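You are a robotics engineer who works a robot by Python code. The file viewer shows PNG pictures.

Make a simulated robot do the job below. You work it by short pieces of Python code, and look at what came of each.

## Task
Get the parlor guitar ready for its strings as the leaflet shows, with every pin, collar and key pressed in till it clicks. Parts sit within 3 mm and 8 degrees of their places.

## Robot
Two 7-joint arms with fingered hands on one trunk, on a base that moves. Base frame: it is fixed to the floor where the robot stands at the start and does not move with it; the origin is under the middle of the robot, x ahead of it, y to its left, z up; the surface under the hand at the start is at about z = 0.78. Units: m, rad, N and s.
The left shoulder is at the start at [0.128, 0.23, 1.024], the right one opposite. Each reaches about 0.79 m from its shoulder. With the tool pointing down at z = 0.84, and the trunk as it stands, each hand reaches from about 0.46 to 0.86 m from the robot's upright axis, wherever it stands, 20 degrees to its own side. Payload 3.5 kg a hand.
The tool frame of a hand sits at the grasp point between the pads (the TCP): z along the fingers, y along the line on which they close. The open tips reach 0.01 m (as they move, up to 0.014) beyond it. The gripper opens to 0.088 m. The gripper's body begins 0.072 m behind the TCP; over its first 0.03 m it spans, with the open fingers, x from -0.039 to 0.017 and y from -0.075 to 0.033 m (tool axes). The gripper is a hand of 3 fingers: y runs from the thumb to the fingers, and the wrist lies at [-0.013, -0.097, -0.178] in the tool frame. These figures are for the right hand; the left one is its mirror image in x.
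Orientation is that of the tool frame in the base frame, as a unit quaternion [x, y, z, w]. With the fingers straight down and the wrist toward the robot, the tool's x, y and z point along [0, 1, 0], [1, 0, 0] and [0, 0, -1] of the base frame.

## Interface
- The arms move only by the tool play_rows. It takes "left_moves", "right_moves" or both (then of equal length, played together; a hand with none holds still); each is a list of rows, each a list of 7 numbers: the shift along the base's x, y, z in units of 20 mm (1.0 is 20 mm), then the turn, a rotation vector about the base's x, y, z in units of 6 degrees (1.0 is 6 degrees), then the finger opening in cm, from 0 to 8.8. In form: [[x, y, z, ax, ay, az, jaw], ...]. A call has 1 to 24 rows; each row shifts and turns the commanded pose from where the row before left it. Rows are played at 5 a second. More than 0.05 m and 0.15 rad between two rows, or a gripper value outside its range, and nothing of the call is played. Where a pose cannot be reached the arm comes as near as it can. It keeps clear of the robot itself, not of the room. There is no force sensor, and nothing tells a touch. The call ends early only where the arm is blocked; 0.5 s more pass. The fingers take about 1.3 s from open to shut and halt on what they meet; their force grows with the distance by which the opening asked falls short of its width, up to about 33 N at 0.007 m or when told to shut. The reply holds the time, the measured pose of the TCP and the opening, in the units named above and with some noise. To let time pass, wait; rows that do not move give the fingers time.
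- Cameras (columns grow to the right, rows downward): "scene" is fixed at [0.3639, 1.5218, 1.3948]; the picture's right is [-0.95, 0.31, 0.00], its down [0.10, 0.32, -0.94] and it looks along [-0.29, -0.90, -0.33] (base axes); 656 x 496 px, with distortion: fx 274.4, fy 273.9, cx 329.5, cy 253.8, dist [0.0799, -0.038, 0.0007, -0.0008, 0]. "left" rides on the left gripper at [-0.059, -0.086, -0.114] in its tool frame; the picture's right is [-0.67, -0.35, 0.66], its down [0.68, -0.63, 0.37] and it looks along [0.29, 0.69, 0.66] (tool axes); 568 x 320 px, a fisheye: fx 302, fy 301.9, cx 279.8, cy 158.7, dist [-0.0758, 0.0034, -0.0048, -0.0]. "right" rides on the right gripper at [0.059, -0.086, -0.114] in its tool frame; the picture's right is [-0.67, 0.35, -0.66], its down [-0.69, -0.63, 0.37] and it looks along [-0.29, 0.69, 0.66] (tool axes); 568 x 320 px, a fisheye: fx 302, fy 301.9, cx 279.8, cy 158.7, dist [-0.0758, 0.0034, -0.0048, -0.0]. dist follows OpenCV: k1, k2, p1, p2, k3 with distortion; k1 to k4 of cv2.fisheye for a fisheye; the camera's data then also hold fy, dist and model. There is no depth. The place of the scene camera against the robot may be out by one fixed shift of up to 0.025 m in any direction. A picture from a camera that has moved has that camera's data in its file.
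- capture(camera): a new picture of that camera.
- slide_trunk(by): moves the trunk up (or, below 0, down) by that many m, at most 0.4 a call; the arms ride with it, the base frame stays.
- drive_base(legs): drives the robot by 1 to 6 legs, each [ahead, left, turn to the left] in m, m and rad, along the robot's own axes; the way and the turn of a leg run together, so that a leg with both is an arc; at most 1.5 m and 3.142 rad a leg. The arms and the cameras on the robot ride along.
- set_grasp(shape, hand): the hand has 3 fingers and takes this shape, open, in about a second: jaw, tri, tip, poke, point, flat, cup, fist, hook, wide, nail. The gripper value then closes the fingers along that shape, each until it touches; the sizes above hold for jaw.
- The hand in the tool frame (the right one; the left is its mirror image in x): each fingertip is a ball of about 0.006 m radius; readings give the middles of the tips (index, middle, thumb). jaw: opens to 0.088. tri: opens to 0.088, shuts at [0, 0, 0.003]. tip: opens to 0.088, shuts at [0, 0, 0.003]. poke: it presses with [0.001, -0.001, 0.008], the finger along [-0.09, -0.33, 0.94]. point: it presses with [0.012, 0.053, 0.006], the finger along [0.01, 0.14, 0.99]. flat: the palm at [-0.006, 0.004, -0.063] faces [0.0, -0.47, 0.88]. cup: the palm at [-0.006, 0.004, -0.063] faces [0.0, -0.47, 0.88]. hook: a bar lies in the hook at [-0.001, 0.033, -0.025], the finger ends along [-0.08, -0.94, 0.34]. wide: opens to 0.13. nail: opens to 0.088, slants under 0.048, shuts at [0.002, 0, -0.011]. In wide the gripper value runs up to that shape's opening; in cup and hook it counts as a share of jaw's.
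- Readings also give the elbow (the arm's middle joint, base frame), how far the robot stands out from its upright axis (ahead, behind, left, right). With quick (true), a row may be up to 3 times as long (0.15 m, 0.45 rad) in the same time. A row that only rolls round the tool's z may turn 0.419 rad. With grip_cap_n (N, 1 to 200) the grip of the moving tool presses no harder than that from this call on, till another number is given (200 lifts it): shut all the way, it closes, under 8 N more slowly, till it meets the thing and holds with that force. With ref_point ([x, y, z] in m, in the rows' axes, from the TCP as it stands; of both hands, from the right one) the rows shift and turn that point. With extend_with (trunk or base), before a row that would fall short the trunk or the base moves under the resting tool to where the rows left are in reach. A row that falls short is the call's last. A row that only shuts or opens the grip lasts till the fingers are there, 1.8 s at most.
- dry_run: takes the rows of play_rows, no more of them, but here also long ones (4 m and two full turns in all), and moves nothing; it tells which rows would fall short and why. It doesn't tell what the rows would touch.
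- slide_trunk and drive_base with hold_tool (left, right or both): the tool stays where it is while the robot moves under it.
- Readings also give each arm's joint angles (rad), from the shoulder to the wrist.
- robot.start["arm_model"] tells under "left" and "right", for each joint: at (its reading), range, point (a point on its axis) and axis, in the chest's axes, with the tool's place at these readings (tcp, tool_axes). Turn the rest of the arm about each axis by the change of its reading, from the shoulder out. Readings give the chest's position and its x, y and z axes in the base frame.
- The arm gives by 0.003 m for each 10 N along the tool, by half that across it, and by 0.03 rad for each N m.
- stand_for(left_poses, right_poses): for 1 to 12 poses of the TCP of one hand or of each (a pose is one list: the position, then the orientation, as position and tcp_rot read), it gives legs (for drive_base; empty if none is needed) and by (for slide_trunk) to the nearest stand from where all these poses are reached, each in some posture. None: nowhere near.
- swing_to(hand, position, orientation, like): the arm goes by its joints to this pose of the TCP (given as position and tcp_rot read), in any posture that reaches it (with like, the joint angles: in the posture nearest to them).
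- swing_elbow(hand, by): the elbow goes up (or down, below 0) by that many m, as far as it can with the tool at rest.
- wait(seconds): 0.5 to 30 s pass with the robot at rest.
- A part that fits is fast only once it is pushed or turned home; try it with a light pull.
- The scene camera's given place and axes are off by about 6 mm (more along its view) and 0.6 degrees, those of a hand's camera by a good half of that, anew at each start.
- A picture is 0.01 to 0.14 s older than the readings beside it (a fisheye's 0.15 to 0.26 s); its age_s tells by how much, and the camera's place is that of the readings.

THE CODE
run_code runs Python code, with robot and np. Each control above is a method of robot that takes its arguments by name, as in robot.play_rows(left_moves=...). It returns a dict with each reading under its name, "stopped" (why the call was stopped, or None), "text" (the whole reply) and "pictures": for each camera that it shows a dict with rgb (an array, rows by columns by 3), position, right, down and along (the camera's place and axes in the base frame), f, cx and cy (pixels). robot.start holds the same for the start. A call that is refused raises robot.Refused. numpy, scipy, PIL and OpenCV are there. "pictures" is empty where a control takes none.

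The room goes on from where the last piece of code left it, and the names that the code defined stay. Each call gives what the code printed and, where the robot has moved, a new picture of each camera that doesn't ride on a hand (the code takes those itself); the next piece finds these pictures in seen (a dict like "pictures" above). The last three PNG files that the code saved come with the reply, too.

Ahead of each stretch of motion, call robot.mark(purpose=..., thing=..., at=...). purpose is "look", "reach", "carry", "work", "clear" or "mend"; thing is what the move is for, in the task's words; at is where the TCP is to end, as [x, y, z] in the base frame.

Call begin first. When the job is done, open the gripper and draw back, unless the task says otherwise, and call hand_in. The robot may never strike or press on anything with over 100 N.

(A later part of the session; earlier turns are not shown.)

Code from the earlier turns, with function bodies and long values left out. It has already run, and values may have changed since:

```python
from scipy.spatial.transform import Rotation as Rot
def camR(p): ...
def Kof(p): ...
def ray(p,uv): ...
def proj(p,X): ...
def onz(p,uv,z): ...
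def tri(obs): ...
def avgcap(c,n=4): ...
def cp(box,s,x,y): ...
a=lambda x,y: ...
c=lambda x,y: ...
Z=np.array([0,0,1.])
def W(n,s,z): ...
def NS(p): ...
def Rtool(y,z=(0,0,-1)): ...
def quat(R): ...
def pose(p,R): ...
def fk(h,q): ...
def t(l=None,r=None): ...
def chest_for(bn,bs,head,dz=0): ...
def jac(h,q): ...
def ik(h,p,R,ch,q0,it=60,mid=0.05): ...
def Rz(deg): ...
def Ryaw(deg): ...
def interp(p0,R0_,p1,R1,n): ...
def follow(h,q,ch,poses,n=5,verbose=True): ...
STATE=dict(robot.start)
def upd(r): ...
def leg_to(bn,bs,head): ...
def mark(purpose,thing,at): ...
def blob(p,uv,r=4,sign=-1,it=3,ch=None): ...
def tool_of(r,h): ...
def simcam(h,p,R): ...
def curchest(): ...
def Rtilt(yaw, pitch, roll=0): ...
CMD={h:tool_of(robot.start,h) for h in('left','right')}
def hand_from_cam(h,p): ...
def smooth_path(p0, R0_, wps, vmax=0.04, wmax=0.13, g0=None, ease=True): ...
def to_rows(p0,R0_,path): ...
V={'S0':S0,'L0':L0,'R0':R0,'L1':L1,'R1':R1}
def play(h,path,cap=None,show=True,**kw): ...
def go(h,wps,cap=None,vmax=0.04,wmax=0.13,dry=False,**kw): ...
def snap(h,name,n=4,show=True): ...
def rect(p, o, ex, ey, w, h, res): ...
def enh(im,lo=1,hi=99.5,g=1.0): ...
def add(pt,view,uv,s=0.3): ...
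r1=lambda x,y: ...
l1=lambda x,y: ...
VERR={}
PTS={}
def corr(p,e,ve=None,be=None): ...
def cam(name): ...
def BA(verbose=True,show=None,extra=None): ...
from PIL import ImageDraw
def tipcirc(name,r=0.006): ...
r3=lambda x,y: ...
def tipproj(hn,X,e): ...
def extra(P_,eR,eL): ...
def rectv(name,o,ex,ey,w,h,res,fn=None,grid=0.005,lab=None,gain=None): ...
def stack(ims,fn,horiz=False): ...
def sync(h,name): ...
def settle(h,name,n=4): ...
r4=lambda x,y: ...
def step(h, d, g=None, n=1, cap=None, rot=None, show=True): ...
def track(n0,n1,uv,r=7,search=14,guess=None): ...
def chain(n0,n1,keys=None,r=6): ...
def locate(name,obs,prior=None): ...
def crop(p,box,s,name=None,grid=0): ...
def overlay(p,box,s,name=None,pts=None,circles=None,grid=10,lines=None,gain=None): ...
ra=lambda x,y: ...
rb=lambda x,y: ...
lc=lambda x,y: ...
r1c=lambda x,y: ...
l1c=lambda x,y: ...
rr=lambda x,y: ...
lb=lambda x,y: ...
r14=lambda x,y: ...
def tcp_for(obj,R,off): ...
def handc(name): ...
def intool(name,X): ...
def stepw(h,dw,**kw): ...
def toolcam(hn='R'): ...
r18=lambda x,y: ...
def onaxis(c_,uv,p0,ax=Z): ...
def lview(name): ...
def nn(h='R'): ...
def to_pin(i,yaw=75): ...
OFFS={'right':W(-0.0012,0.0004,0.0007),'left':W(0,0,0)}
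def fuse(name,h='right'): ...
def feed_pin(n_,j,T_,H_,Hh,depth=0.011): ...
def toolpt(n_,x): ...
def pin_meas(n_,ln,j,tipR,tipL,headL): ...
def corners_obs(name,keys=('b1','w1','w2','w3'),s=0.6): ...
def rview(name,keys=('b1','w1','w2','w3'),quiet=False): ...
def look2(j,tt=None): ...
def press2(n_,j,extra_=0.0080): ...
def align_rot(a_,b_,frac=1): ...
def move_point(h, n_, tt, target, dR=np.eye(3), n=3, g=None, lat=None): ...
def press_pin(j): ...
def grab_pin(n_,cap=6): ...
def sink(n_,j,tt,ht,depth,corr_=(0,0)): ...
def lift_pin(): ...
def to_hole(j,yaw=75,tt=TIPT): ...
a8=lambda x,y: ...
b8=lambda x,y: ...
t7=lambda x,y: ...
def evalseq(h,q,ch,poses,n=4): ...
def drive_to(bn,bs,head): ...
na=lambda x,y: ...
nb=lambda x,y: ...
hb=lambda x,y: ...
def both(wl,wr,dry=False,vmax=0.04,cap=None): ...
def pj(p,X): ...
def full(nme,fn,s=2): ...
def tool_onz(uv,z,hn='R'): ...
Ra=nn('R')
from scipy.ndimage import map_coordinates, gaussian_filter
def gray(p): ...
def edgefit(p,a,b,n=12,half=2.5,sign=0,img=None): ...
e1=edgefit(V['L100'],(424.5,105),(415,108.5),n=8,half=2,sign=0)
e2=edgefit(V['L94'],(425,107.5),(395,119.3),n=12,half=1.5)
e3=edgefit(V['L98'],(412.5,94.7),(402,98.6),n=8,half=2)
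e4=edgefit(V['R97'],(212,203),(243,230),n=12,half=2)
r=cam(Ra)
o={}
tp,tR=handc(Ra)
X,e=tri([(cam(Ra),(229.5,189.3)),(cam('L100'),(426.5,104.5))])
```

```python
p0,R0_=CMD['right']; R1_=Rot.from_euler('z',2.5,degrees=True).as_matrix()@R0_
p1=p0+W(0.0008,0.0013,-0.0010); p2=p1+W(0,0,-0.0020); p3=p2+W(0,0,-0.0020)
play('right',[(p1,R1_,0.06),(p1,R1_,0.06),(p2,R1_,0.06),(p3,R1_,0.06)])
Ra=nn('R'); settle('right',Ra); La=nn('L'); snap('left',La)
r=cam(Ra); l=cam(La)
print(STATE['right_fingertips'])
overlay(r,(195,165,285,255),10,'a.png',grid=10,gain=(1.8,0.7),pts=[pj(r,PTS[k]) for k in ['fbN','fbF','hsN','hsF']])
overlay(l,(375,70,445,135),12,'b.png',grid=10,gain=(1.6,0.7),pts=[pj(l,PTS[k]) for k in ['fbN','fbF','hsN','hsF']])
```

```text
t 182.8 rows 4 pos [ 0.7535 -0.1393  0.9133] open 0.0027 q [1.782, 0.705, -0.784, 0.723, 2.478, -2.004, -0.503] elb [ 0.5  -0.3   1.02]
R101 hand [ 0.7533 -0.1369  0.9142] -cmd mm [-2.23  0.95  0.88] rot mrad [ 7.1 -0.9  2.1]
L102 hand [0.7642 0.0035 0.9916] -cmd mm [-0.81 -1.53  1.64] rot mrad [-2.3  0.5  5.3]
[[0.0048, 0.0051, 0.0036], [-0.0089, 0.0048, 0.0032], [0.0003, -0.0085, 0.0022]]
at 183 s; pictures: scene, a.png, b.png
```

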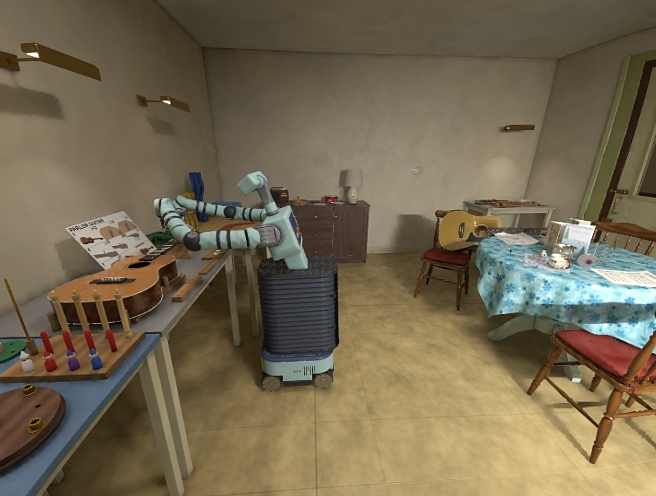

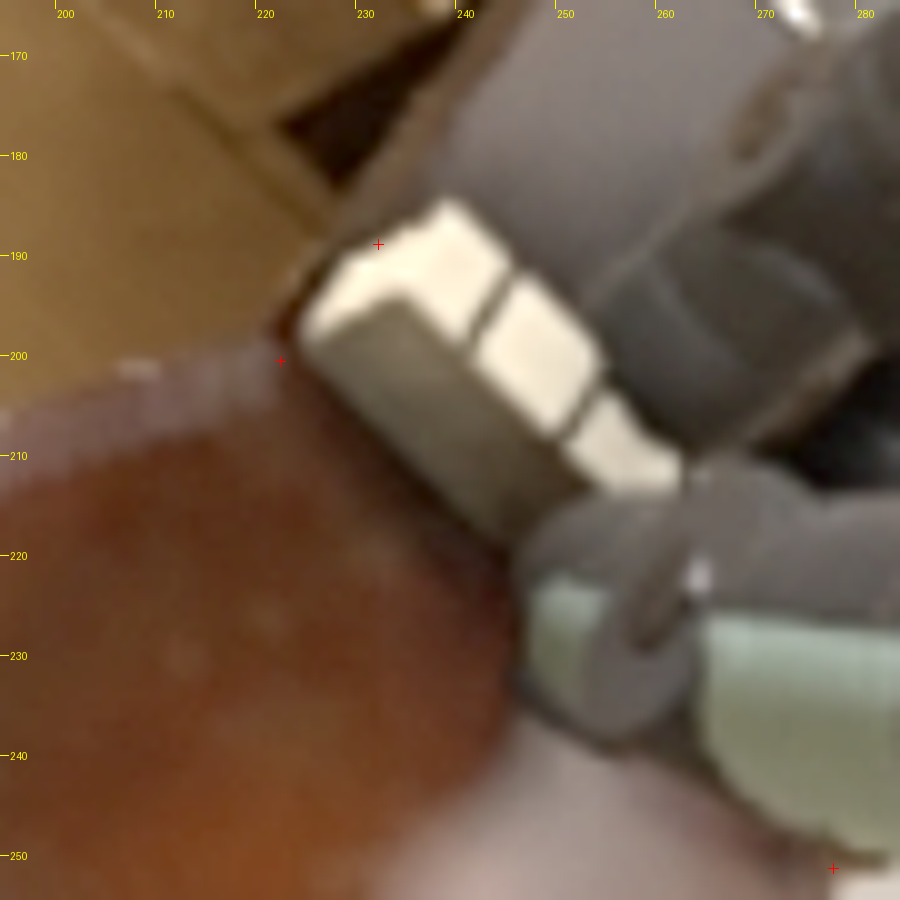

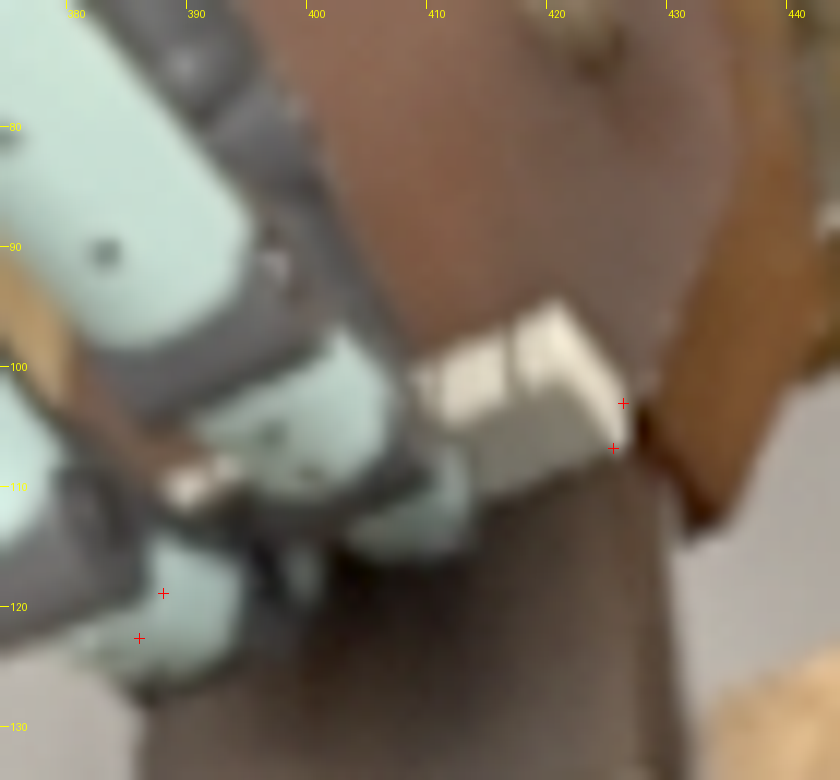

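```python
def autoloc(v,keys=(('d3',6),('d5',5),('d7',4),('d9',4),('pN0',6)),ref=None,tr=('col0','col1','col2')):
    r=cam(v); o={}
    for k,rad in keys:
        u=pj(r,PTS[k]); o[k]=np.array(blob(V[v],u,rad,1))
    if ref:
        for k in tr:
            t_=track(ref,v,pj(cam(ref),PTS[k]),7,4,pj(r,PTS[k]))
            if t_[1]>0.8: o[k]=t_[0]
    return o
o=autoloc(Ra,ref='R99'); print({k:np.round(v,1) for k,v in o.items()})
for k,uv in o.items(): add(k,Ra,uv,0.4)
for v in ['L100',La]:
    for k,uv in [('d3',(403.3,194.3)),('d5',(393.5,269.7))]: add(k,v,blob(V[v],uv,7,1),0.3)
    add('pN0',v,track('L98',v,(418.4,65.2),4,3,(418.4,65.2))[0],0.4)
BA(verbose=False,show=False,extra=extra)
tp,tR=handc(Ra); print(NS(tp),NS(CMD['right'][0]),np.round(VERR[Ra]*1000,2))
for nm_,a_,b_ in [('t-',(234.3,194),(421,94.3)),('t+',(239.3,184.2),(420.7,100.8))]:
    X,e=tri([(cam(Ra),a_),(cam(La),b_)]); print(nm_,np.round(NS(X),4),e, np.round(intool(Ra,X),4))
for x in [(0.020,-0.0008,0.0115),(-0.0022,-0.0015,0.0115),(-0.024,-0.0025,0.0115)]: print(np.round(NS(toolpt(Ra,x)),4))
print([np.round(NS(PTS[k]),4) for k in ['fbN','fbF','hsN','hsF']])
for nm_,a_,b_,z in [('bot-',(227,201),(242,216),0.0113),('top-',(236,195.2),(239.5,198.2),0.0018),('top- 2',(243,201.4),(248.5,206.7),0.0018),('top- 3',(252,210),(254,212),0.0018)]:
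    e=edgefit(V[Ra],a_,b_,n=8 if nm_=='bot-' else 3); X=np.array([tool_onz(u,z) for u in e])*1000
    print(nm_,'x',np.round(X[:,0].mean(),1),'y',np.round(X[:,1].mean(),2), 'slope deg',np.round(np.degrees(np.polyfit(X[:,0],X[:,1],1)[0]),1) if nm_=='bot-' else '')
```

```text
{'d3': array([307.3, 134.4]), 'd5': array([326.9,  99.8]), 'd7': array([338.9,  78.3]), 'd9': array([347.5,  63.6]), 'pN0': array([189., 256.]), 'col0': array([79.7, 54.5]), 'col1': array([41.5, 59.4]), 'col2': array([ 16.6, 104.4])}
[ 0.7536 -0.1369  0.9144] [ 0.7555 -0.1379  0.9133] [ 0.38 -0.03  0.23 -0.7   0.47 -0.39]
t- [ 0.7338 -0.1423  0.9132] [array([-0.1, -0.1]), array([-0.1,  0. ])] [ 0.0201 -0.0045  0.0012]
t+ [ 0.7341 -0.1349  0.9124] [array([1.3, 0.7]), array([ 0.8, -0.1])] [0.0194 0.0029 0.002 ]
[ 0.7337 -0.1385  0.9029]
[ 0.7559 -0.1382  0.9029]
[ 0.7777 -0.1382  0.9029]
[array([ 0.7336, -0.1345,  0.904 ]), array([ 0.7768, -0.1345,  0.9047]), array([ 0.7338, -0.1423,  0.9011]), array([ 0.777 , -0.1421,  0.9016])]
bot- x 12.4 y -4.63 slope deg 4.1
top- x 17.5 y -3.71 slope deg 
top- 2 x 11.9 y -3.96 slope deg 
top- 3 x 6.6 y -4.16 slope deg
at 183 s; pictures: none, as the robot has not moved
```

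```python
p0,R0_=CMD['right']; p1=p0+W(0,0,-0.0008)
play('right',[(p1,R0_,0.06),(p1,R0_,0.06),(p1,R0_,1.6)])
Ra=nn('R'); settle('right',Ra); La=nn('L'); snap('left',La)
r=cam(Ra); l=cam(La)
print(STATE['right_fingertips'])
overlay(r,(195,165,295,260),9,'a.png',grid=10,gain=(1.8,0.7),pts=[pj(r,PTS[k]) for k in ['fbN','fbF','hsN','hsF']])
overlay(l,(375,70,445,135),12,'b.png',grid=10,gain=(1.6,0.7),pts=[pj(l,PTS[k]) for k in ['fbN','fbF','hsN','hsF']])
```

```text
t 185.2 rows 3 pos [ 0.7538 -0.1388  0.914 ] open 0.021 q [1.777, 0.709, -0.782, 0.73, 2.478, -2.002, -0.501] elb [ 0.5  -0.3   1.02]
R103 hand [ 0.7541 -0.1372  0.915 ] -cmd mm [-1.43  0.68  2.51] rot mrad [ 7.3 -1.   0.9]
L104 hand [0.7647 0.0036 0.9913] -cmd mm [-0.35 -1.43  1.3 ] rot mrad [-0.2  1.5  4.3]
[[0.0049, 0.0152, 0.0044], [-0.0101, 0.0152, 0.0043], [-0.0003, -0.0152, 0.0012]]
at 186 s; pictures: scene, a.png, b.png
```

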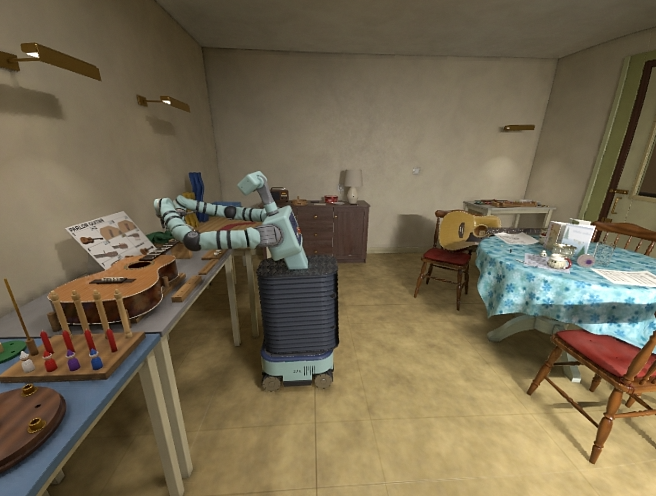

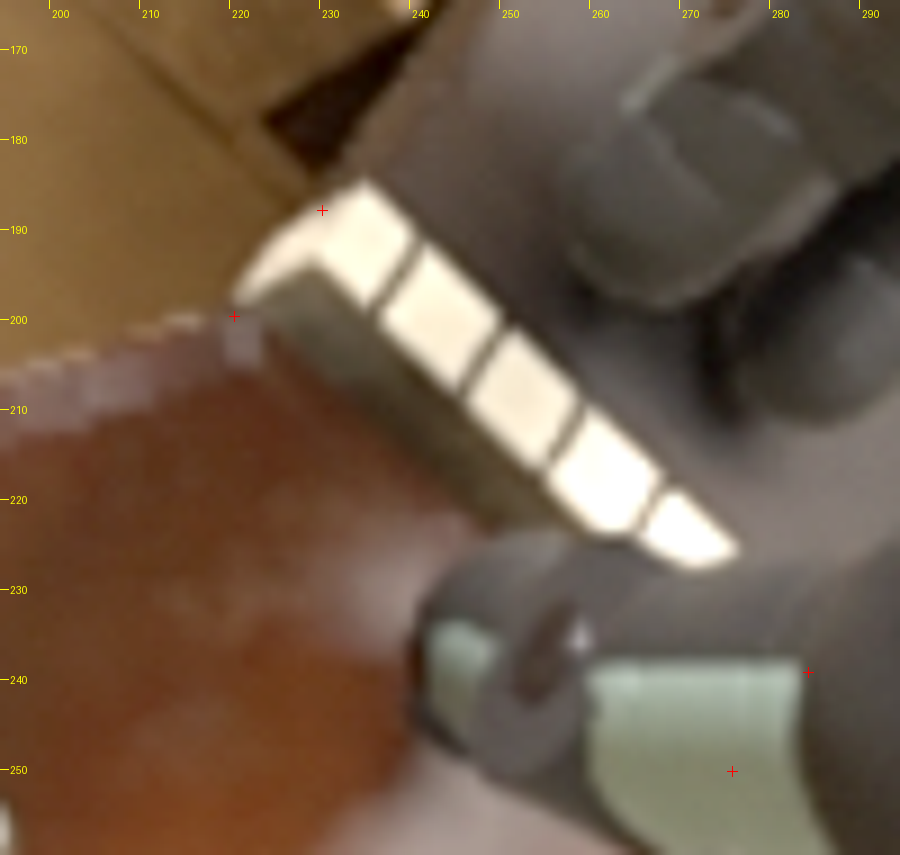

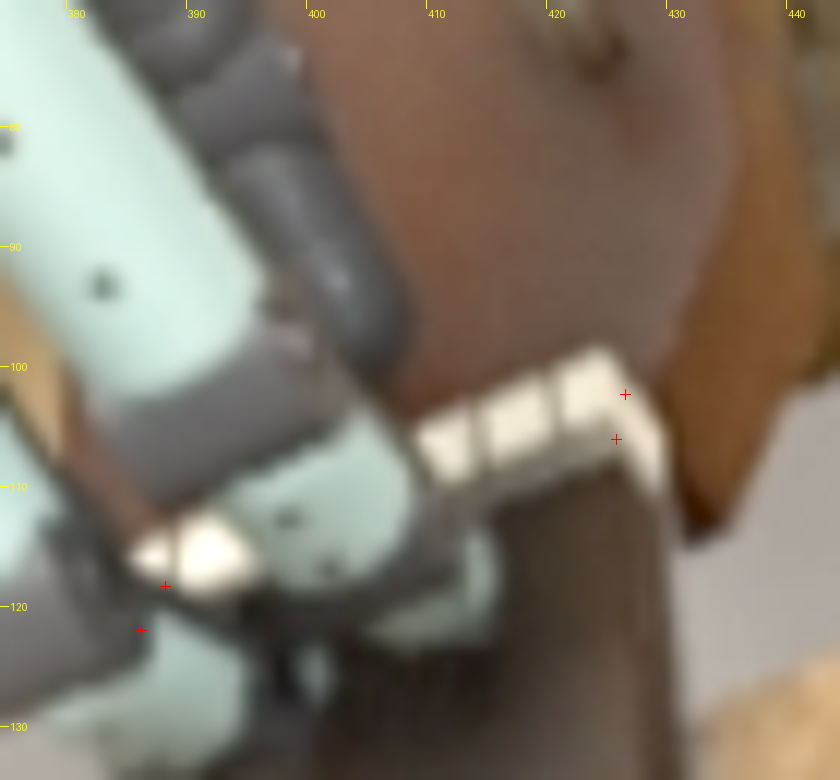

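```python
o=autoloc(Ra,ref='R101')
for k,uv in o.items(): add(k,Ra,uv,0.4)
for v in [La]:
    for k,uv in [('d3',(403.3,194.3)),('d5',(393.5,269.7))]: add(k,v,blob(V[v],uv,7,1),0.3)
    add('pN0',v,track('L98',v,(418.4,65.2),4,3,(418.4,65.2))[0],0.4)
BA(verbose=False,show=False,extra=extra)
tp,tR=handc(Ra); print(NS(tp),NS(CMD['right'][0]),np.round(VERR[Ra]*1000,2))
for nm_,a_,b_ in [('t-',(229.5,193.8),(424.7,98.3)),('t+',(235,184.3),(424.3,105)),('g1+',(241.3,190.7),(421,105.7)),('g1-',(235.7,199.3),(420.5,100.3)),('g2+',(250.5,200),(414.7,108.5)),('g2-',(245.3,208.5),(414.2,103))]:
    X,e=tri([(cam(Ra),a_),(cam(La),b_)]); print(nm_,np.round(NS(X),4),e)
for uv in [(241.3,190.7),(250.5,200),(259.5,209),(268.5,218),(276.5,225.5)]: print(np.round(NS(onz(cam(Ra),uv,0.9082)[0]),4))
for uv in [(389,118),(388.7,113),(385,116)]: print(np.round(NS(onz(cam(La),uv,0.9082)[0]),4))
print([np.round(NS(PTS[k]),4) for k in ['fbN','fbF','hsN','hsF']])
for k in ['col0','col1','col2','col3','col4','col5','pN0','pN1','pN2','pF0','pF1','pF2','key0','key1','key2']: print(k,np.round(NS(PTS[k]),4))
```

```text
[ 0.7531 -0.1378  0.9151] [ 0.7555 -0.1379  0.9125] [-1.04 -0.29  0.12  1.31 -1.11 -0.73]
t- [ 0.7327 -0.1412  0.9084] [array([-0.3, -0.1]), array([-0.2,  0. ])]
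t+ [ 0.7331 -0.1336  0.9078] [array([1.1, 0.6]), array([ 0.7, -0.1])]
g1+ [ 0.7371 -0.1342  0.9082] [array([-0.1, -0. ]), array([-0.,  0.])]
g1- [ 0.7371 -0.1409  0.9085] [array([-0.1, -0.1]), array([-0.1,  0. ])]
g2+ [ 0.7441 -0.1342  0.9081] [array([-0.4, -0.2]), array([-0.2,  0. ])]
g2- [ 0.744  -0.1409  0.9085] [array([-0.3, -0.2]), array([-0.2,  0. ])]
[ 0.7371 -0.1342  0.9082]
[ 0.7443 -0.1343  0.9082]
[ 0.7514 -0.1343  0.9082]
[ 0.7587 -0.1344  0.9082]
[ 0.7653 -0.1343  0.9082]
[ 0.7721 -0.1356  0.9082]
[ 0.7727 -0.1425  0.9082]
[ 0.7769 -0.1406  0.9082]
[array([ 0.7337, -0.1343,  0.904 ]), array([ 0.7769, -0.1343,  0.9046]), array([ 0.7338, -0.1421,  0.901 ]), array([ 0.7771, -0.1419,  0.9015])]
col0 [ 0.5625 -0.0888  0.8036]
col1 [ 0.5421 -0.1265  0.8037]
col2 [ 0.5676 -0.1712  0.8036]
col3 [ 0.5741 -0.2149  0.8036]
col4 [ 0.5578 -0.2492  0.8036]
col5 [ 0.613  -0.263   0.8036]
pN0 [ 0.7326 -0.1833  0.9148]
pN1 [ 0.7324 -0.2247  0.9145]
pN2 [ 0.7323 -0.2647  0.9147]
pF0 [ 0.7789 -0.1836  0.9147]
pF1 [ 0.7789 -0.2254  0.9139]
pF2 [ 0.7786 -0.2654  0.915 ]
key0 [ 0.553  -0.0676  0.8151]
key1 [ 0.5531 -0.1071  0.8145]
key2 [ 0.5531 -0.1475  0.8143]
at 186 s; pictures: none, as the robot has not moved
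```

```python
NEST=np.array([-0.002,0.001,0.002])
def tcp_at(pt_tool,X,R): return np.asarray(X)-R@np.asarray(pt_tool)
Rc=Rtilt(0,5)
print(np.round(Rc,3))
c0_=PTS['col0']
OFFS['right']=W(-0.0015,0.0003,0.0003)
hov=tcp_at(NEST,c0_+Z*0.023,Rc)-OFFS['right']
p0,R0_=CMD['right']
wps=[(p0+Z*0.016,R0_,1.6),(W(0.68,-0.125,0.945),Rtilt(62,1),2.4),(W(0.59,-0.097,0.90),Rtilt(14,4),2.4),(hov,Rc,2.4)]
qR=np.array(STATE['right_joint angles'])
follow('right',qR,curchest(),[('w%d'%i,w[0],w[1]) for i,w in enumerate(wps)]+[('pN0',W(0.7326,-0.183,0.93),Rc),('pF0',W(0.779,-0.183,0.91),Rc),('pF2',W(0.779,-0.265,0.91),Rc),('c5',W(0.613,-0.263,0.805),Rc)])
mark('clear','nut',p0+Z*0.016)
go('right',wps[:1])
mark('reach','collar',hov-Z*0.023)
go('right',wps[1:])
Ra=nn('R'); settle('right',Ra); La=nn('L'); snap('left',La)
r=cam(Ra); l=cam(La)
full(Ra,'a.png')
overlay(r,(200,170,330,290),7,'b.png',grid=10,gain=(1.3,0.8),pts=[pj(r,PTS[k]) for k in ['col0','col1','key0','key1']])
overlay(l,(375,70,445,135),12,'c.png',grid=10,gain=(1.3,0.8),pts=[pj(l,PTS[k]) for k in ['fbN','fbF','hsN','hsF']])
```

```text
[[ 0.245  0.966  0.084]
 [ 0.969 -0.244 -0.021]
 [ 0.     0.087 -0.996]]
   w0 [ 1.77  0.58 -0.4   0.61  2.24 -2.24 -0.4 ] 0.0 0.47 0.57 [ 0.5  -0.27  1.02]
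   w1 [ 1.48  0.9  -0.49  1.56  2.08 -1.82  0.37] 0.0 0.62 0.79 [ 0.46 -0.38  0.97]
   w2 [ 1.59  1.1  -0.9   2.25  1.62 -1.84  1.79] 0.0 0.27 0.27 [ 0.44 -0.41  1.01]
   w3 [ 1.68  1.02 -1.27  2.35  1.46 -1.98  2.36] 0.0 0.16 0.16 [ 0.46 -0.39  1.01]
   pN0 [ 1.75  1.15 -1.08  1.71  1.56 -1.57  1.47] 0.0 0.25 0.8 [ 0.44 -0.41  1.05]
   pF0 [ 1.73  1.04 -1.09  1.49  1.49 -1.47  1.32] 0.0 0.84 1.02 [ 0.46 -0.39  1.03]
   pF2 [ 1.65  1.2  -1.03  1.48  1.54 -1.37  1.11] 0.0 1.02 1.03 [ 0.43 -0.43  1.03]
   c5 [ 1.29  1.56 -1.06  2.25  1.19 -1.26  1.63] 0.0 0.27 0.27 [ 0.33 -0.5   1.03]
t 186.5 rows 1 pos [ 0.7541 -0.1376  0.9278] open 0.0179 q [1.81, 0.705, -0.78, 0.705, 2.498, -2.037, -0.48] elb [ 0.5  -0.3   1.03]
t 190.5 rows 14 pos [ 0.563  -0.0877  0.8265] open 0.0232 q [1.738, 1.025, -1.314, 2.37, 1.475, -1.965, 2.388] elb [ 0.46 -0.39  1.03]
R105 hand [ 0.5612 -0.0883  0.8285] -cmd mm [-1.7  -1.23  0.33] rot mrad [-3.1 -2.2  2.4]
L106 hand [0.7649 0.0011 0.9921] -cmd mm [-0.11 -3.9   2.07] rot mrad [-1.9  0.9  3.2]
at 191 s; pictures: scene, a.png, b.png, c.png
```

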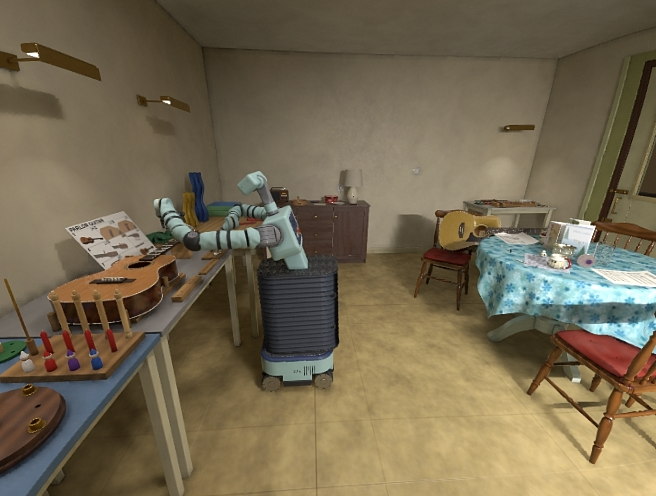

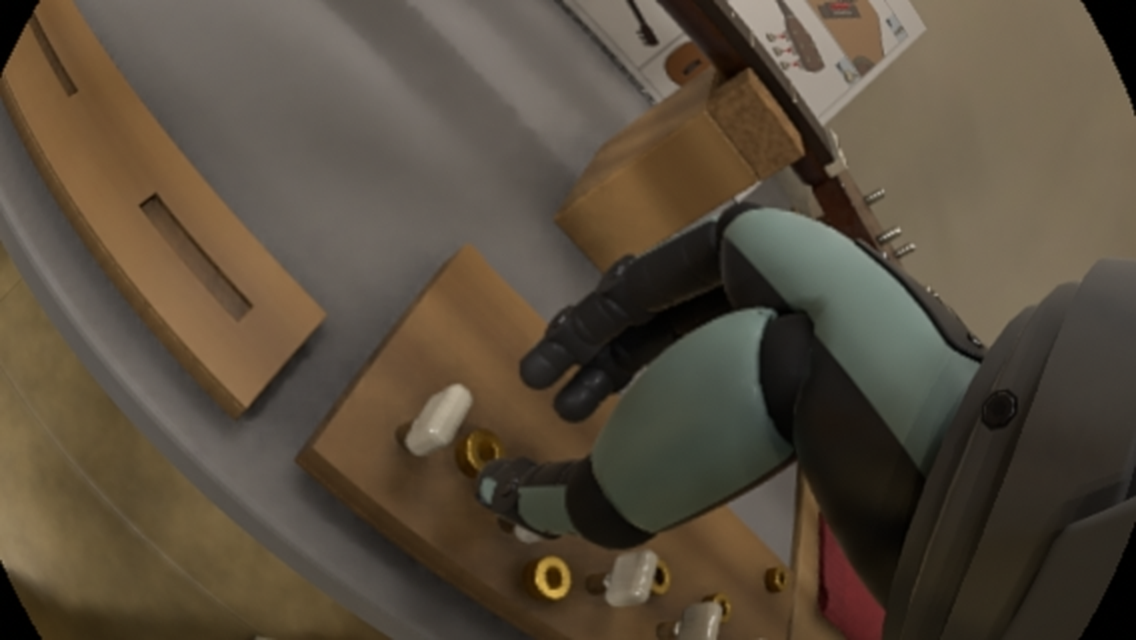

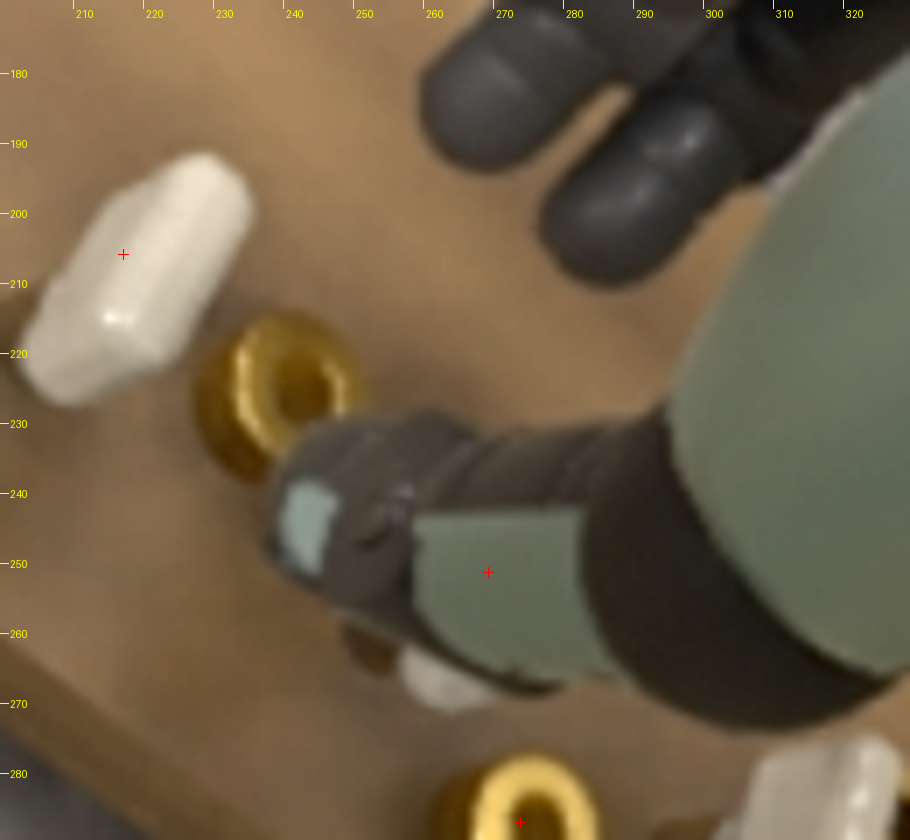

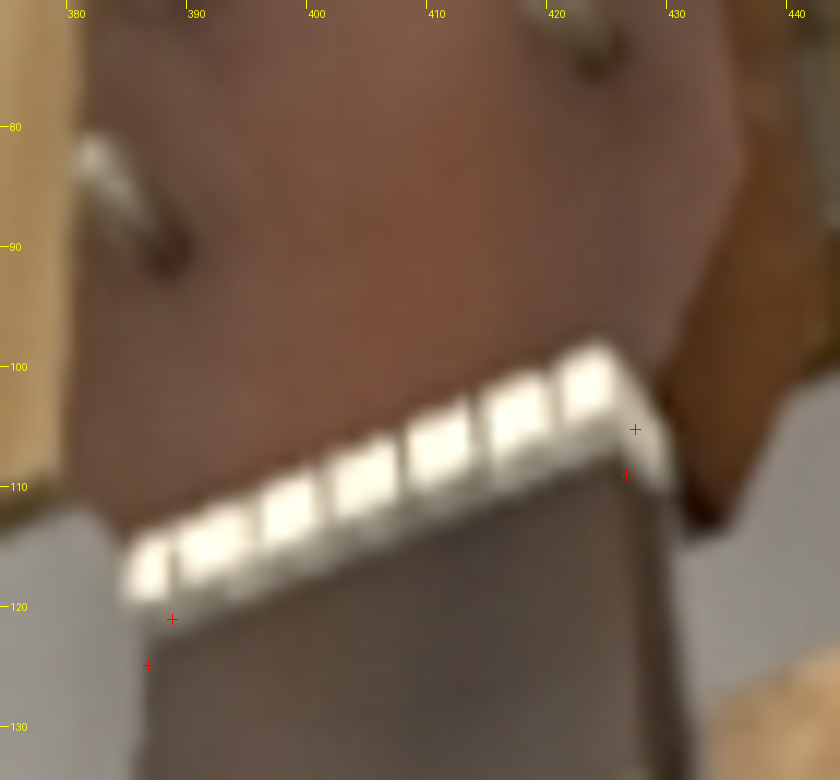

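```python
overlay(r,(190,185,260,245),14,'a.png',grid=5,gain=(1.3,0.8),pts=[pj(r,PTS[k]) for k in ['col0']])
overlay(r,(255,265,400,320),7,'b.png',grid=10,gain=(1.3,0.8),pts=[pj(r,PTS[k]) for k in ['col1','col2','col3','col5']])
overlay(r,(400,70,500,180),8,'c.png',grid=10,gain=(1.5,0.8),pts=[pj(r,PTS[k]) for k in ['pN0','pF0','pN1','pF1','pN2','pF2','fbN','hsN']])
for k in ['rk1','rk2','col0','col1','col2','col3','col5']: print(k,np.round(pj(r,PTS[k]),1))
```

```text
rk1 [122.2 199.9]
rk2 [162.5 153.4]
col0 [240.1 224. ]
col1 [273.8 286.9]
col2 [326.8 286.8]
col3 [359.3 303.3]
col5 [389.3 288.2]
at 191 s; pictures: a.png, b.png, c.png
```

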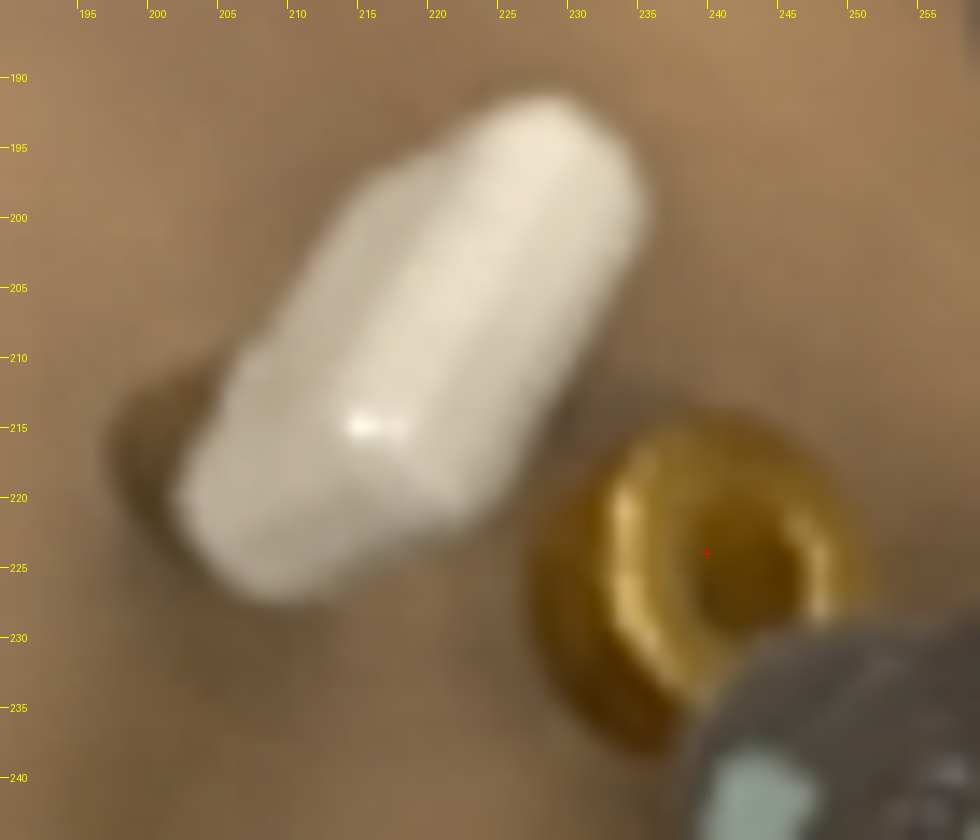

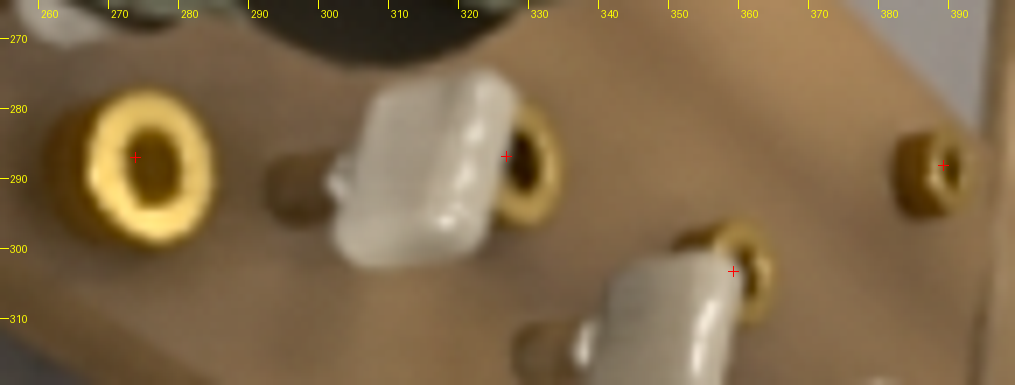

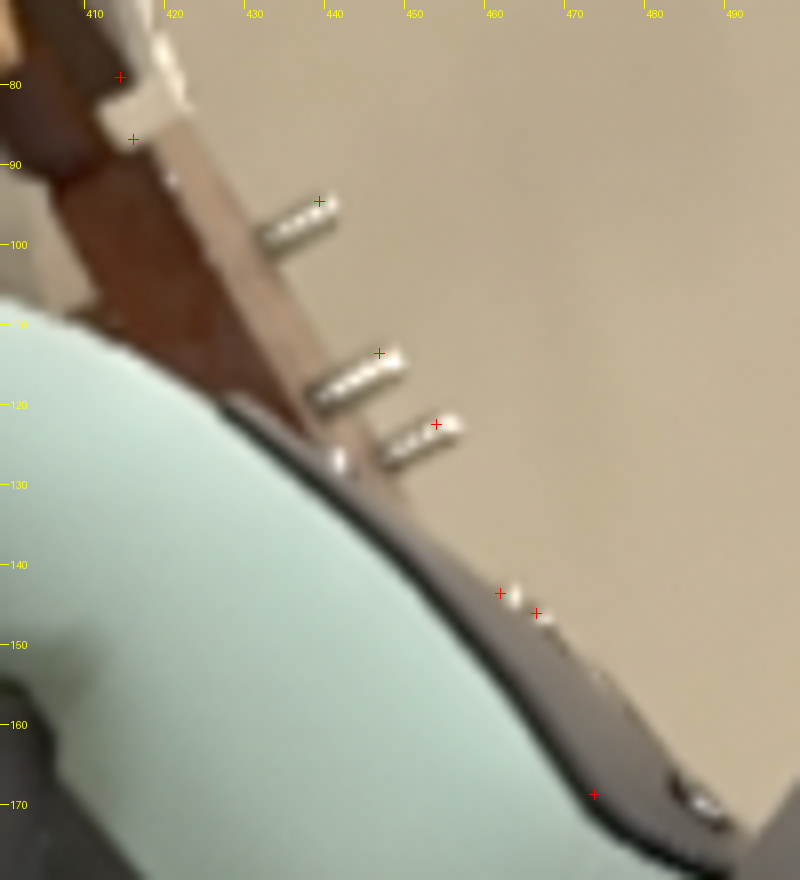

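```python
for k,uv in dict(col0=(242,224.7),col1=(276.3,288.2),col2=(328.3,287.7),col5=(390,288.7)).items(): add(k,Ra,uv,0.4)
for k,uv in dict(pF0=(440.6,95),pN0=(448.8,114.4),pF1=(456,122.7)).items(): add(k,Ra,uv,0.7)
add('rk1',Ra,(122.7,200.5),1.0)
BA(verbose=False,show=False,extra=extra)
r=cam(Ra)
tp,tR=handc(Ra); print(NS(tp),NS(CMD['right'][0]),np.round(VERR[Ra]*1000,2))
for k in ['col0','col1','col2','col3','col4','col5','pN0','pN1','pN2','pF0','pF1','pF2']: print(k,np.round(NS(PTS[k]),4))
def ring(c_,rad,ax=Z,n=32):
    ax=np.asarray(ax,float); e1=np.cross(ax,[1,0.3,0.1]); e1/=np.linalg.norm(e1); e2=np.cross(ax,e1)
    t=np.linspace(0,2*np.pi,n+1); return np.asarray(c_)+rad*(np.outer(np.cos(t),e1)+np.outer(np.sin(t),e2))
def draw(p,box,s,polys,fn=None,gain=(1.3,0.8),grid=10,pts=None):
    im=overlay(p,box,s,None,grid=grid,gain=gain,pts=pts); d=ImageDraw.Draw(im)
    for pl in polys:
        col=(0,255,255)
        if isinstance(pl,tuple): pl,col=pl
        uv=pj(p,pl); d.line([((u-box[0]+.5)*s,(v-box[1]+.5)*s) for u,v in uv],fill=col)
    if fn: im.save(fn)
    return im
pol=[]
for k in ['col0','col1']:
    pol+=[ring(PTS[k],0.007),ring(PTS[k],0.003),(ring(PTS[k]-Z*0.008,0.007),(255,0,255))]
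draw(r,(215,205,300,305),9,pol,'a.png')
print('post base',[onaxis(r,uv,PTS[k],Z) for k,uv in [('pN0',(438.7,120)),('pF0',(432,99.8)),('pF1',(447.3,127))]])
print('post top',[onaxis(r,uv,PTS[k],Z) for k,uv in [('pN0',(449.8,113.7)),('pF0',(441.7,94.5)),('pF1',(457,122.2))]])
pol=[]
for k in ['pN0','pF0','pF1']:
    pol+=[ring(PTS[k],0.0025),ring(PTS[k]-Z*0.013,0.0025)]
draw(r,(425,85,465,135),18,pol,'b.png')
```

```text
[ 0.5616 -0.0876  0.8276] [ 0.5629 -0.0871  0.8282] [ 0.56  0.51 -0.94  0.04  0.6   0.78]
col0 [ 0.5625 -0.0888  0.8038]
col1 [ 0.5421 -0.1267  0.8041]
col2 [ 0.5675 -0.1712  0.8037]
col3 [ 0.5741 -0.215   0.8037]
col4 [ 0.5578 -0.2492  0.8037]
col5 [ 0.6133 -0.2633  0.803 ]
pN0 [ 0.7325 -0.1833  0.915 ]
pN1 [ 0.7322 -0.2247  0.9147]
pN2 [ 0.7322 -0.2647  0.9149]
pF0 [ 0.7788 -0.1836  0.9148]
pF1 [ 0.7784 -0.2251  0.9146]
pF2 [ 0.7784 -0.2653  0.9152]
post base [(np.float64(-0.012551154160279604), array([-0.0003, -0.0003,  0.    ])), (np.float64(-0.01244320657999677), array([0.0002, 0.0002, 0.    ])), (np.float64(-0.012352091554861945), array([0.0002, 0.0002, 0.    ]))]
post top [(np.float64(0.001554041503391314), array([-0.0002, -0.0002,  0.    ])), (np.float64(0.001430782852941887), array([0., 0., 0.])), (np.float64(0.002008375623304442), array([-0.0002, -0.0002, -0.    ]))]
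at 191 s; pictures: a.png, b.png
```

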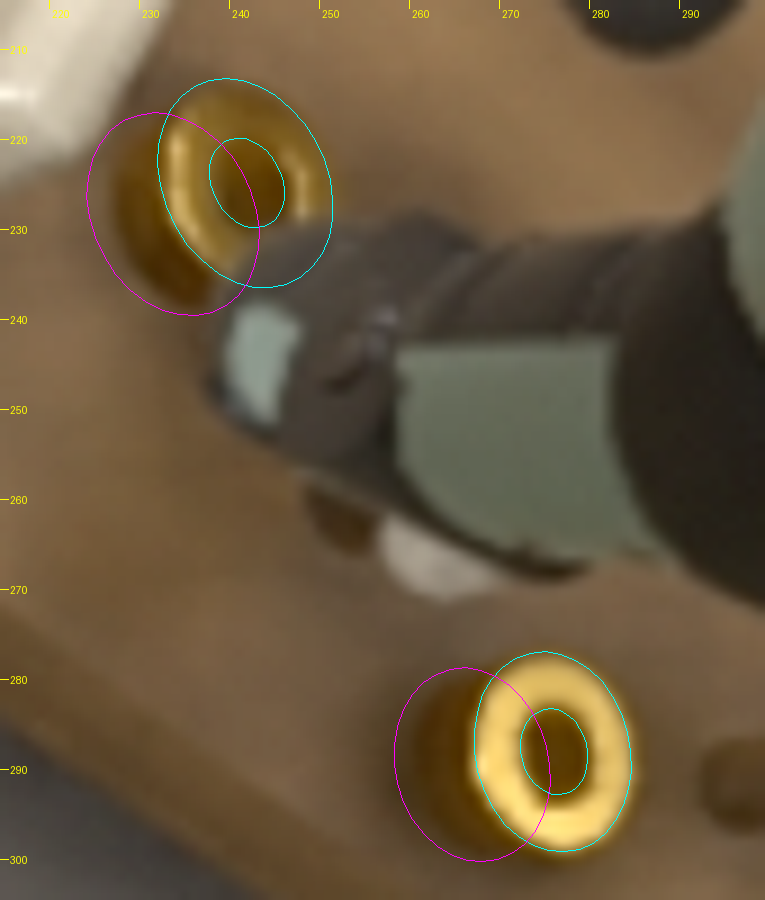

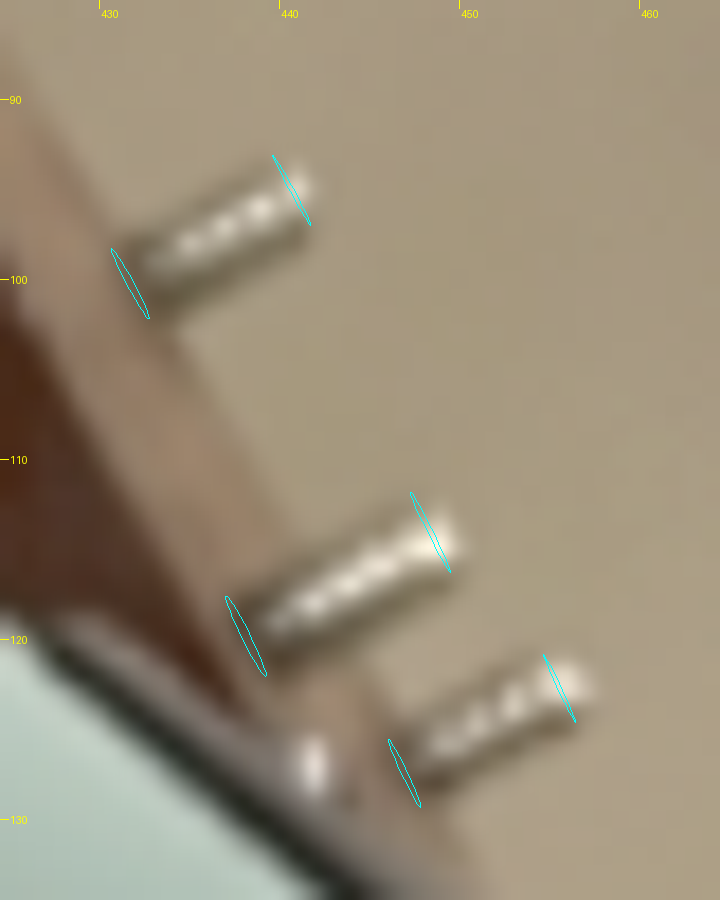

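```python
i1=overlay(r,(220,112,250,140),14,None,grid=5); i2=overlay(r,(140,215,170,243),14,None,grid=5); i3=overlay(cam('R97'),(115,86,145,114),14,None,grid=5)
stack([i1,i2,i3],'a.png',horiz=True)
i1=overlay(cam('R93'),(270,275,400,320),7,None,grid=10); i2=overlay(l,(500,30,568,120),7,None,grid=10)
stack([i1,i2],'b.png')
```

```text
at 191 s; pictures: a.png, b.png
```

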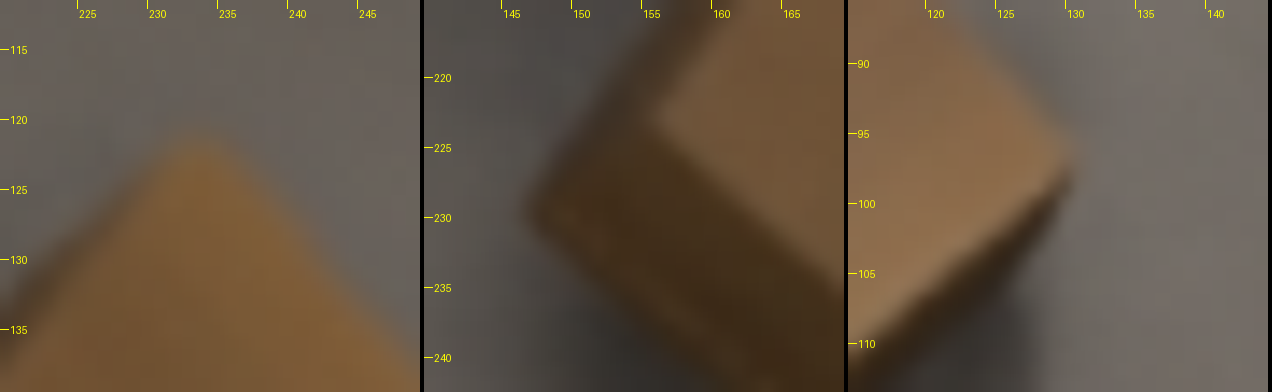

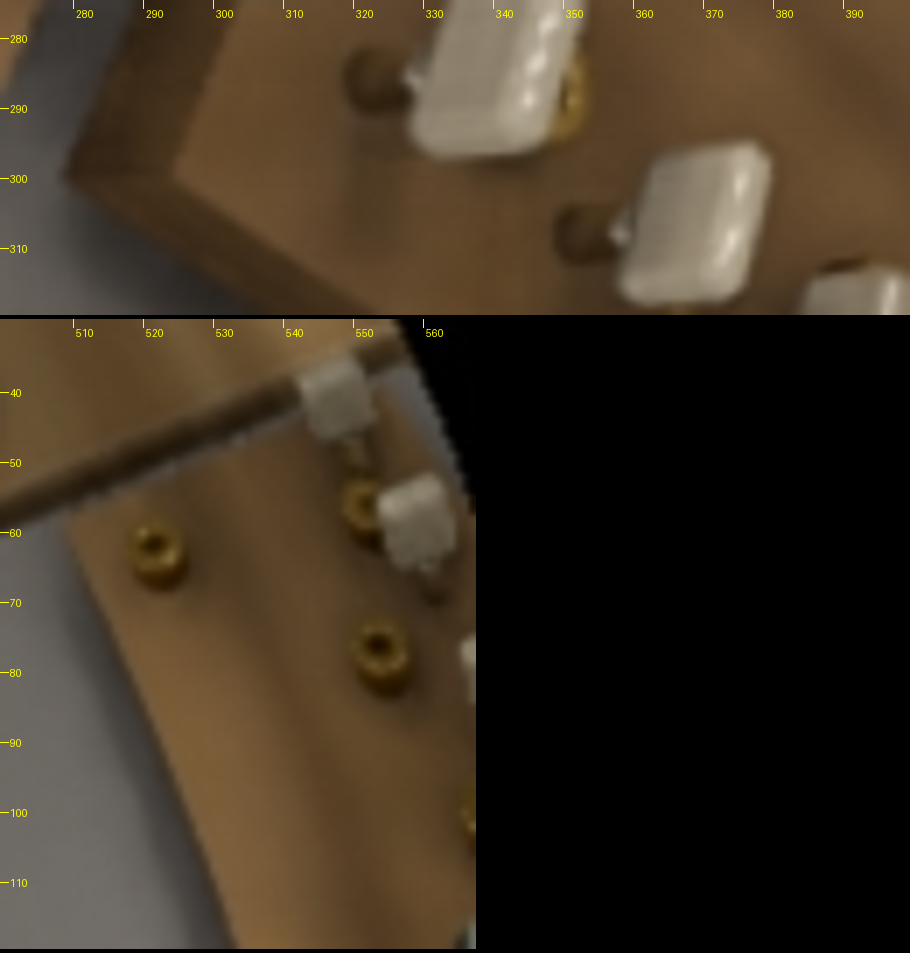

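```python
X,e=tri([(r,(233.7,120.5)),(cam('R97'),(131,96.3))]); print(NS(X),e)
X,e=tri([(r,(155.3,222.8)),(cam('R93'),(294,299.7))]); print(NS(X),e)
X,e=tri([(r,(146,229.5)),(cam('R93'),(278,299.7))]); print(NS(X),e)
X,e=tri([(r,(202,216.5)),(cam('R93'),(324,286))]); print('key0 hole',NS(X),e)
for k,uv in [('key1',(354,308))]: print(NS(onz(cam('R93'),uv,0.798)[0]))
print('key2 hole',NS(onz(r,(297.5,291.7),0.798)[0]),'key3',NS(onz(r,(332.5,315.2),0.798)[0]))
```

```text
[ 0.6299 -0.0489  0.7978] [array([-0. , -0.1]), array([-0.1,  0. ])]
[ 0.5305 -0.0488  0.7973] [array([-0.2,  0.2]), array([ 0.1, -0.2])]
[ 0.531  -0.0491  0.781 ] [array([-0.1,  0.2]), array([ 0.1, -0.2])]
key0 hole [ 0.551  -0.067   0.8007] [array([ 0.1, -0.1]), array([-0.1,  0.1])]
[ 0.5533 -0.111   0.798 ]
key2 hole [ 0.553 -0.149  0.798] key3 [ 0.5533 -0.1897  0.798 ]
at 191 s; pictures: none, as the robot has not moved
```

```python
step('right',(-0.0003,0.0008,-0.0221),n=3)
play('right',[(CMD['right'][0],CMD['right'][1],0.06)],cap=6)
Ra=nn('R'); settle('right',Ra)
print(STATE['right_opening'],STATE['right_fingertips'])
r=cam(Ra)
overlay(r,(215,165,310,250),10,'a.png',grid=10,gain=(1.5,0.7),circles=tipcirc(Ra))
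```

```text
t 192.0 rows 3 pos [ 0.5607 -0.0856  0.8081] open 0.0238 q [1.688, 1.002, -1.34, 2.361, 1.403, -1.957, 2.393] elb [ 0.46 -0.38  1.01]
t 193.3 rows 1 pos [ 0.5606 -0.0854  0.8082] open 0.0039 q [1.688, 1.004, -1.339, 2.36, 1.403, -1.953, 2.389] elb [ 0.47 -0.38  1.01]
R107 hand [ 0.562 -0.087  0.807] -cmd mm [-0.51 -0.77  0.91] rot mrad [-3.8 -1.6  3. ]
0.0025 [[0.0052, 0.0025, 0.0027], [-0.0096, 0.0067, 0.0026], [0.0, -0.0114, 0.0029]]
at 194 s; pictures: scene, a.png
```

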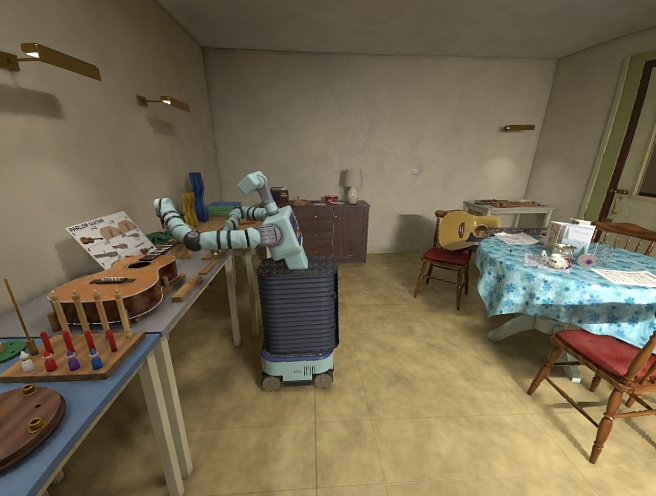

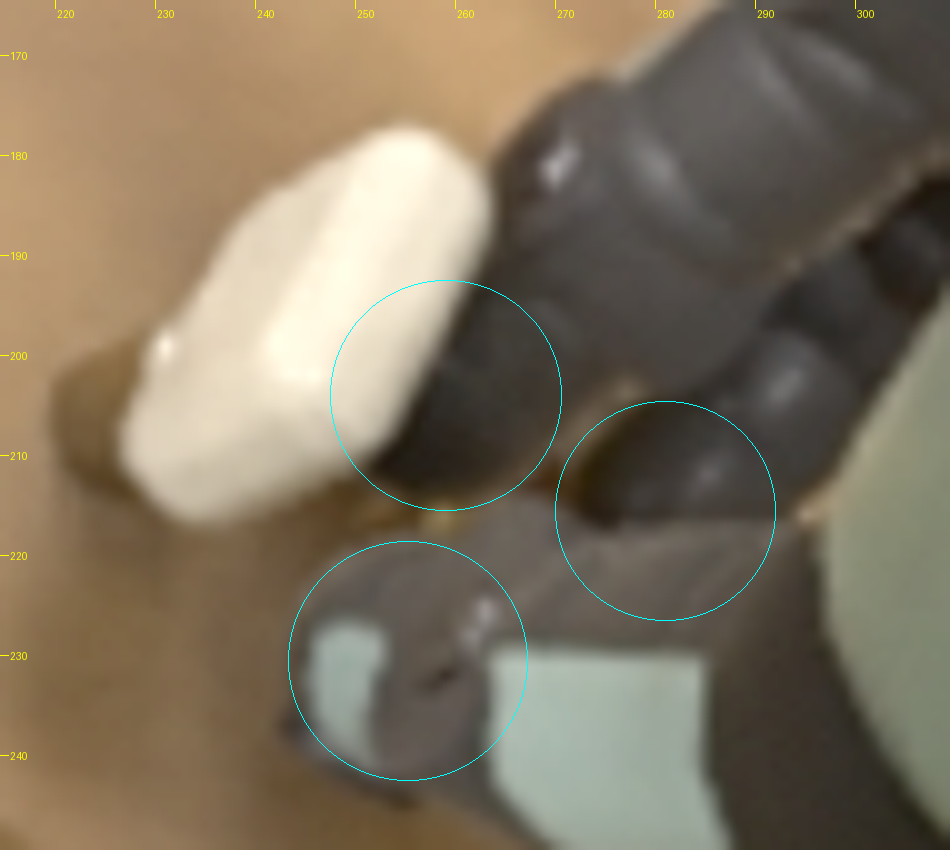

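```python
mark('carry','collar',PTS['pN0'])
step('right',(0,0,0.008),n=1)
step('right',(0,0,0.008),n=1,show=False)
Ra=nn('R'); settle('right',Ra)
print(STATE['right_opening'],STATE['right_fingertips'])
r=cam(Ra)
overlay(r,(215,175,300,250),11,'a.png',grid=10,gain=(1.5,0.7),circles=tipcirc(Ra),pts=[pj(r,PTS['col0'])])
```

```text
t 194.4 rows 1 pos [ 0.5608 -0.0863  0.812 ] open 0.0019 q [1.703, 1.009, -1.332, 2.367, 1.424, -1.962, 2.395] elb [ 0.46 -0.39  1.01]
R108 hand [ 0.5614 -0.0865  0.8224] -cmd mm [-1.16 -0.27  0.35] rot mrad [-2.4  0.3  1.2]
0.0005 [[0.0055, 0.0006, 0.0029], [-0.0093, 0.0026, 0.0026], [-0.0013, -0.0059, 0.0015]]
at 196 s; pictures: scene, a.png
```

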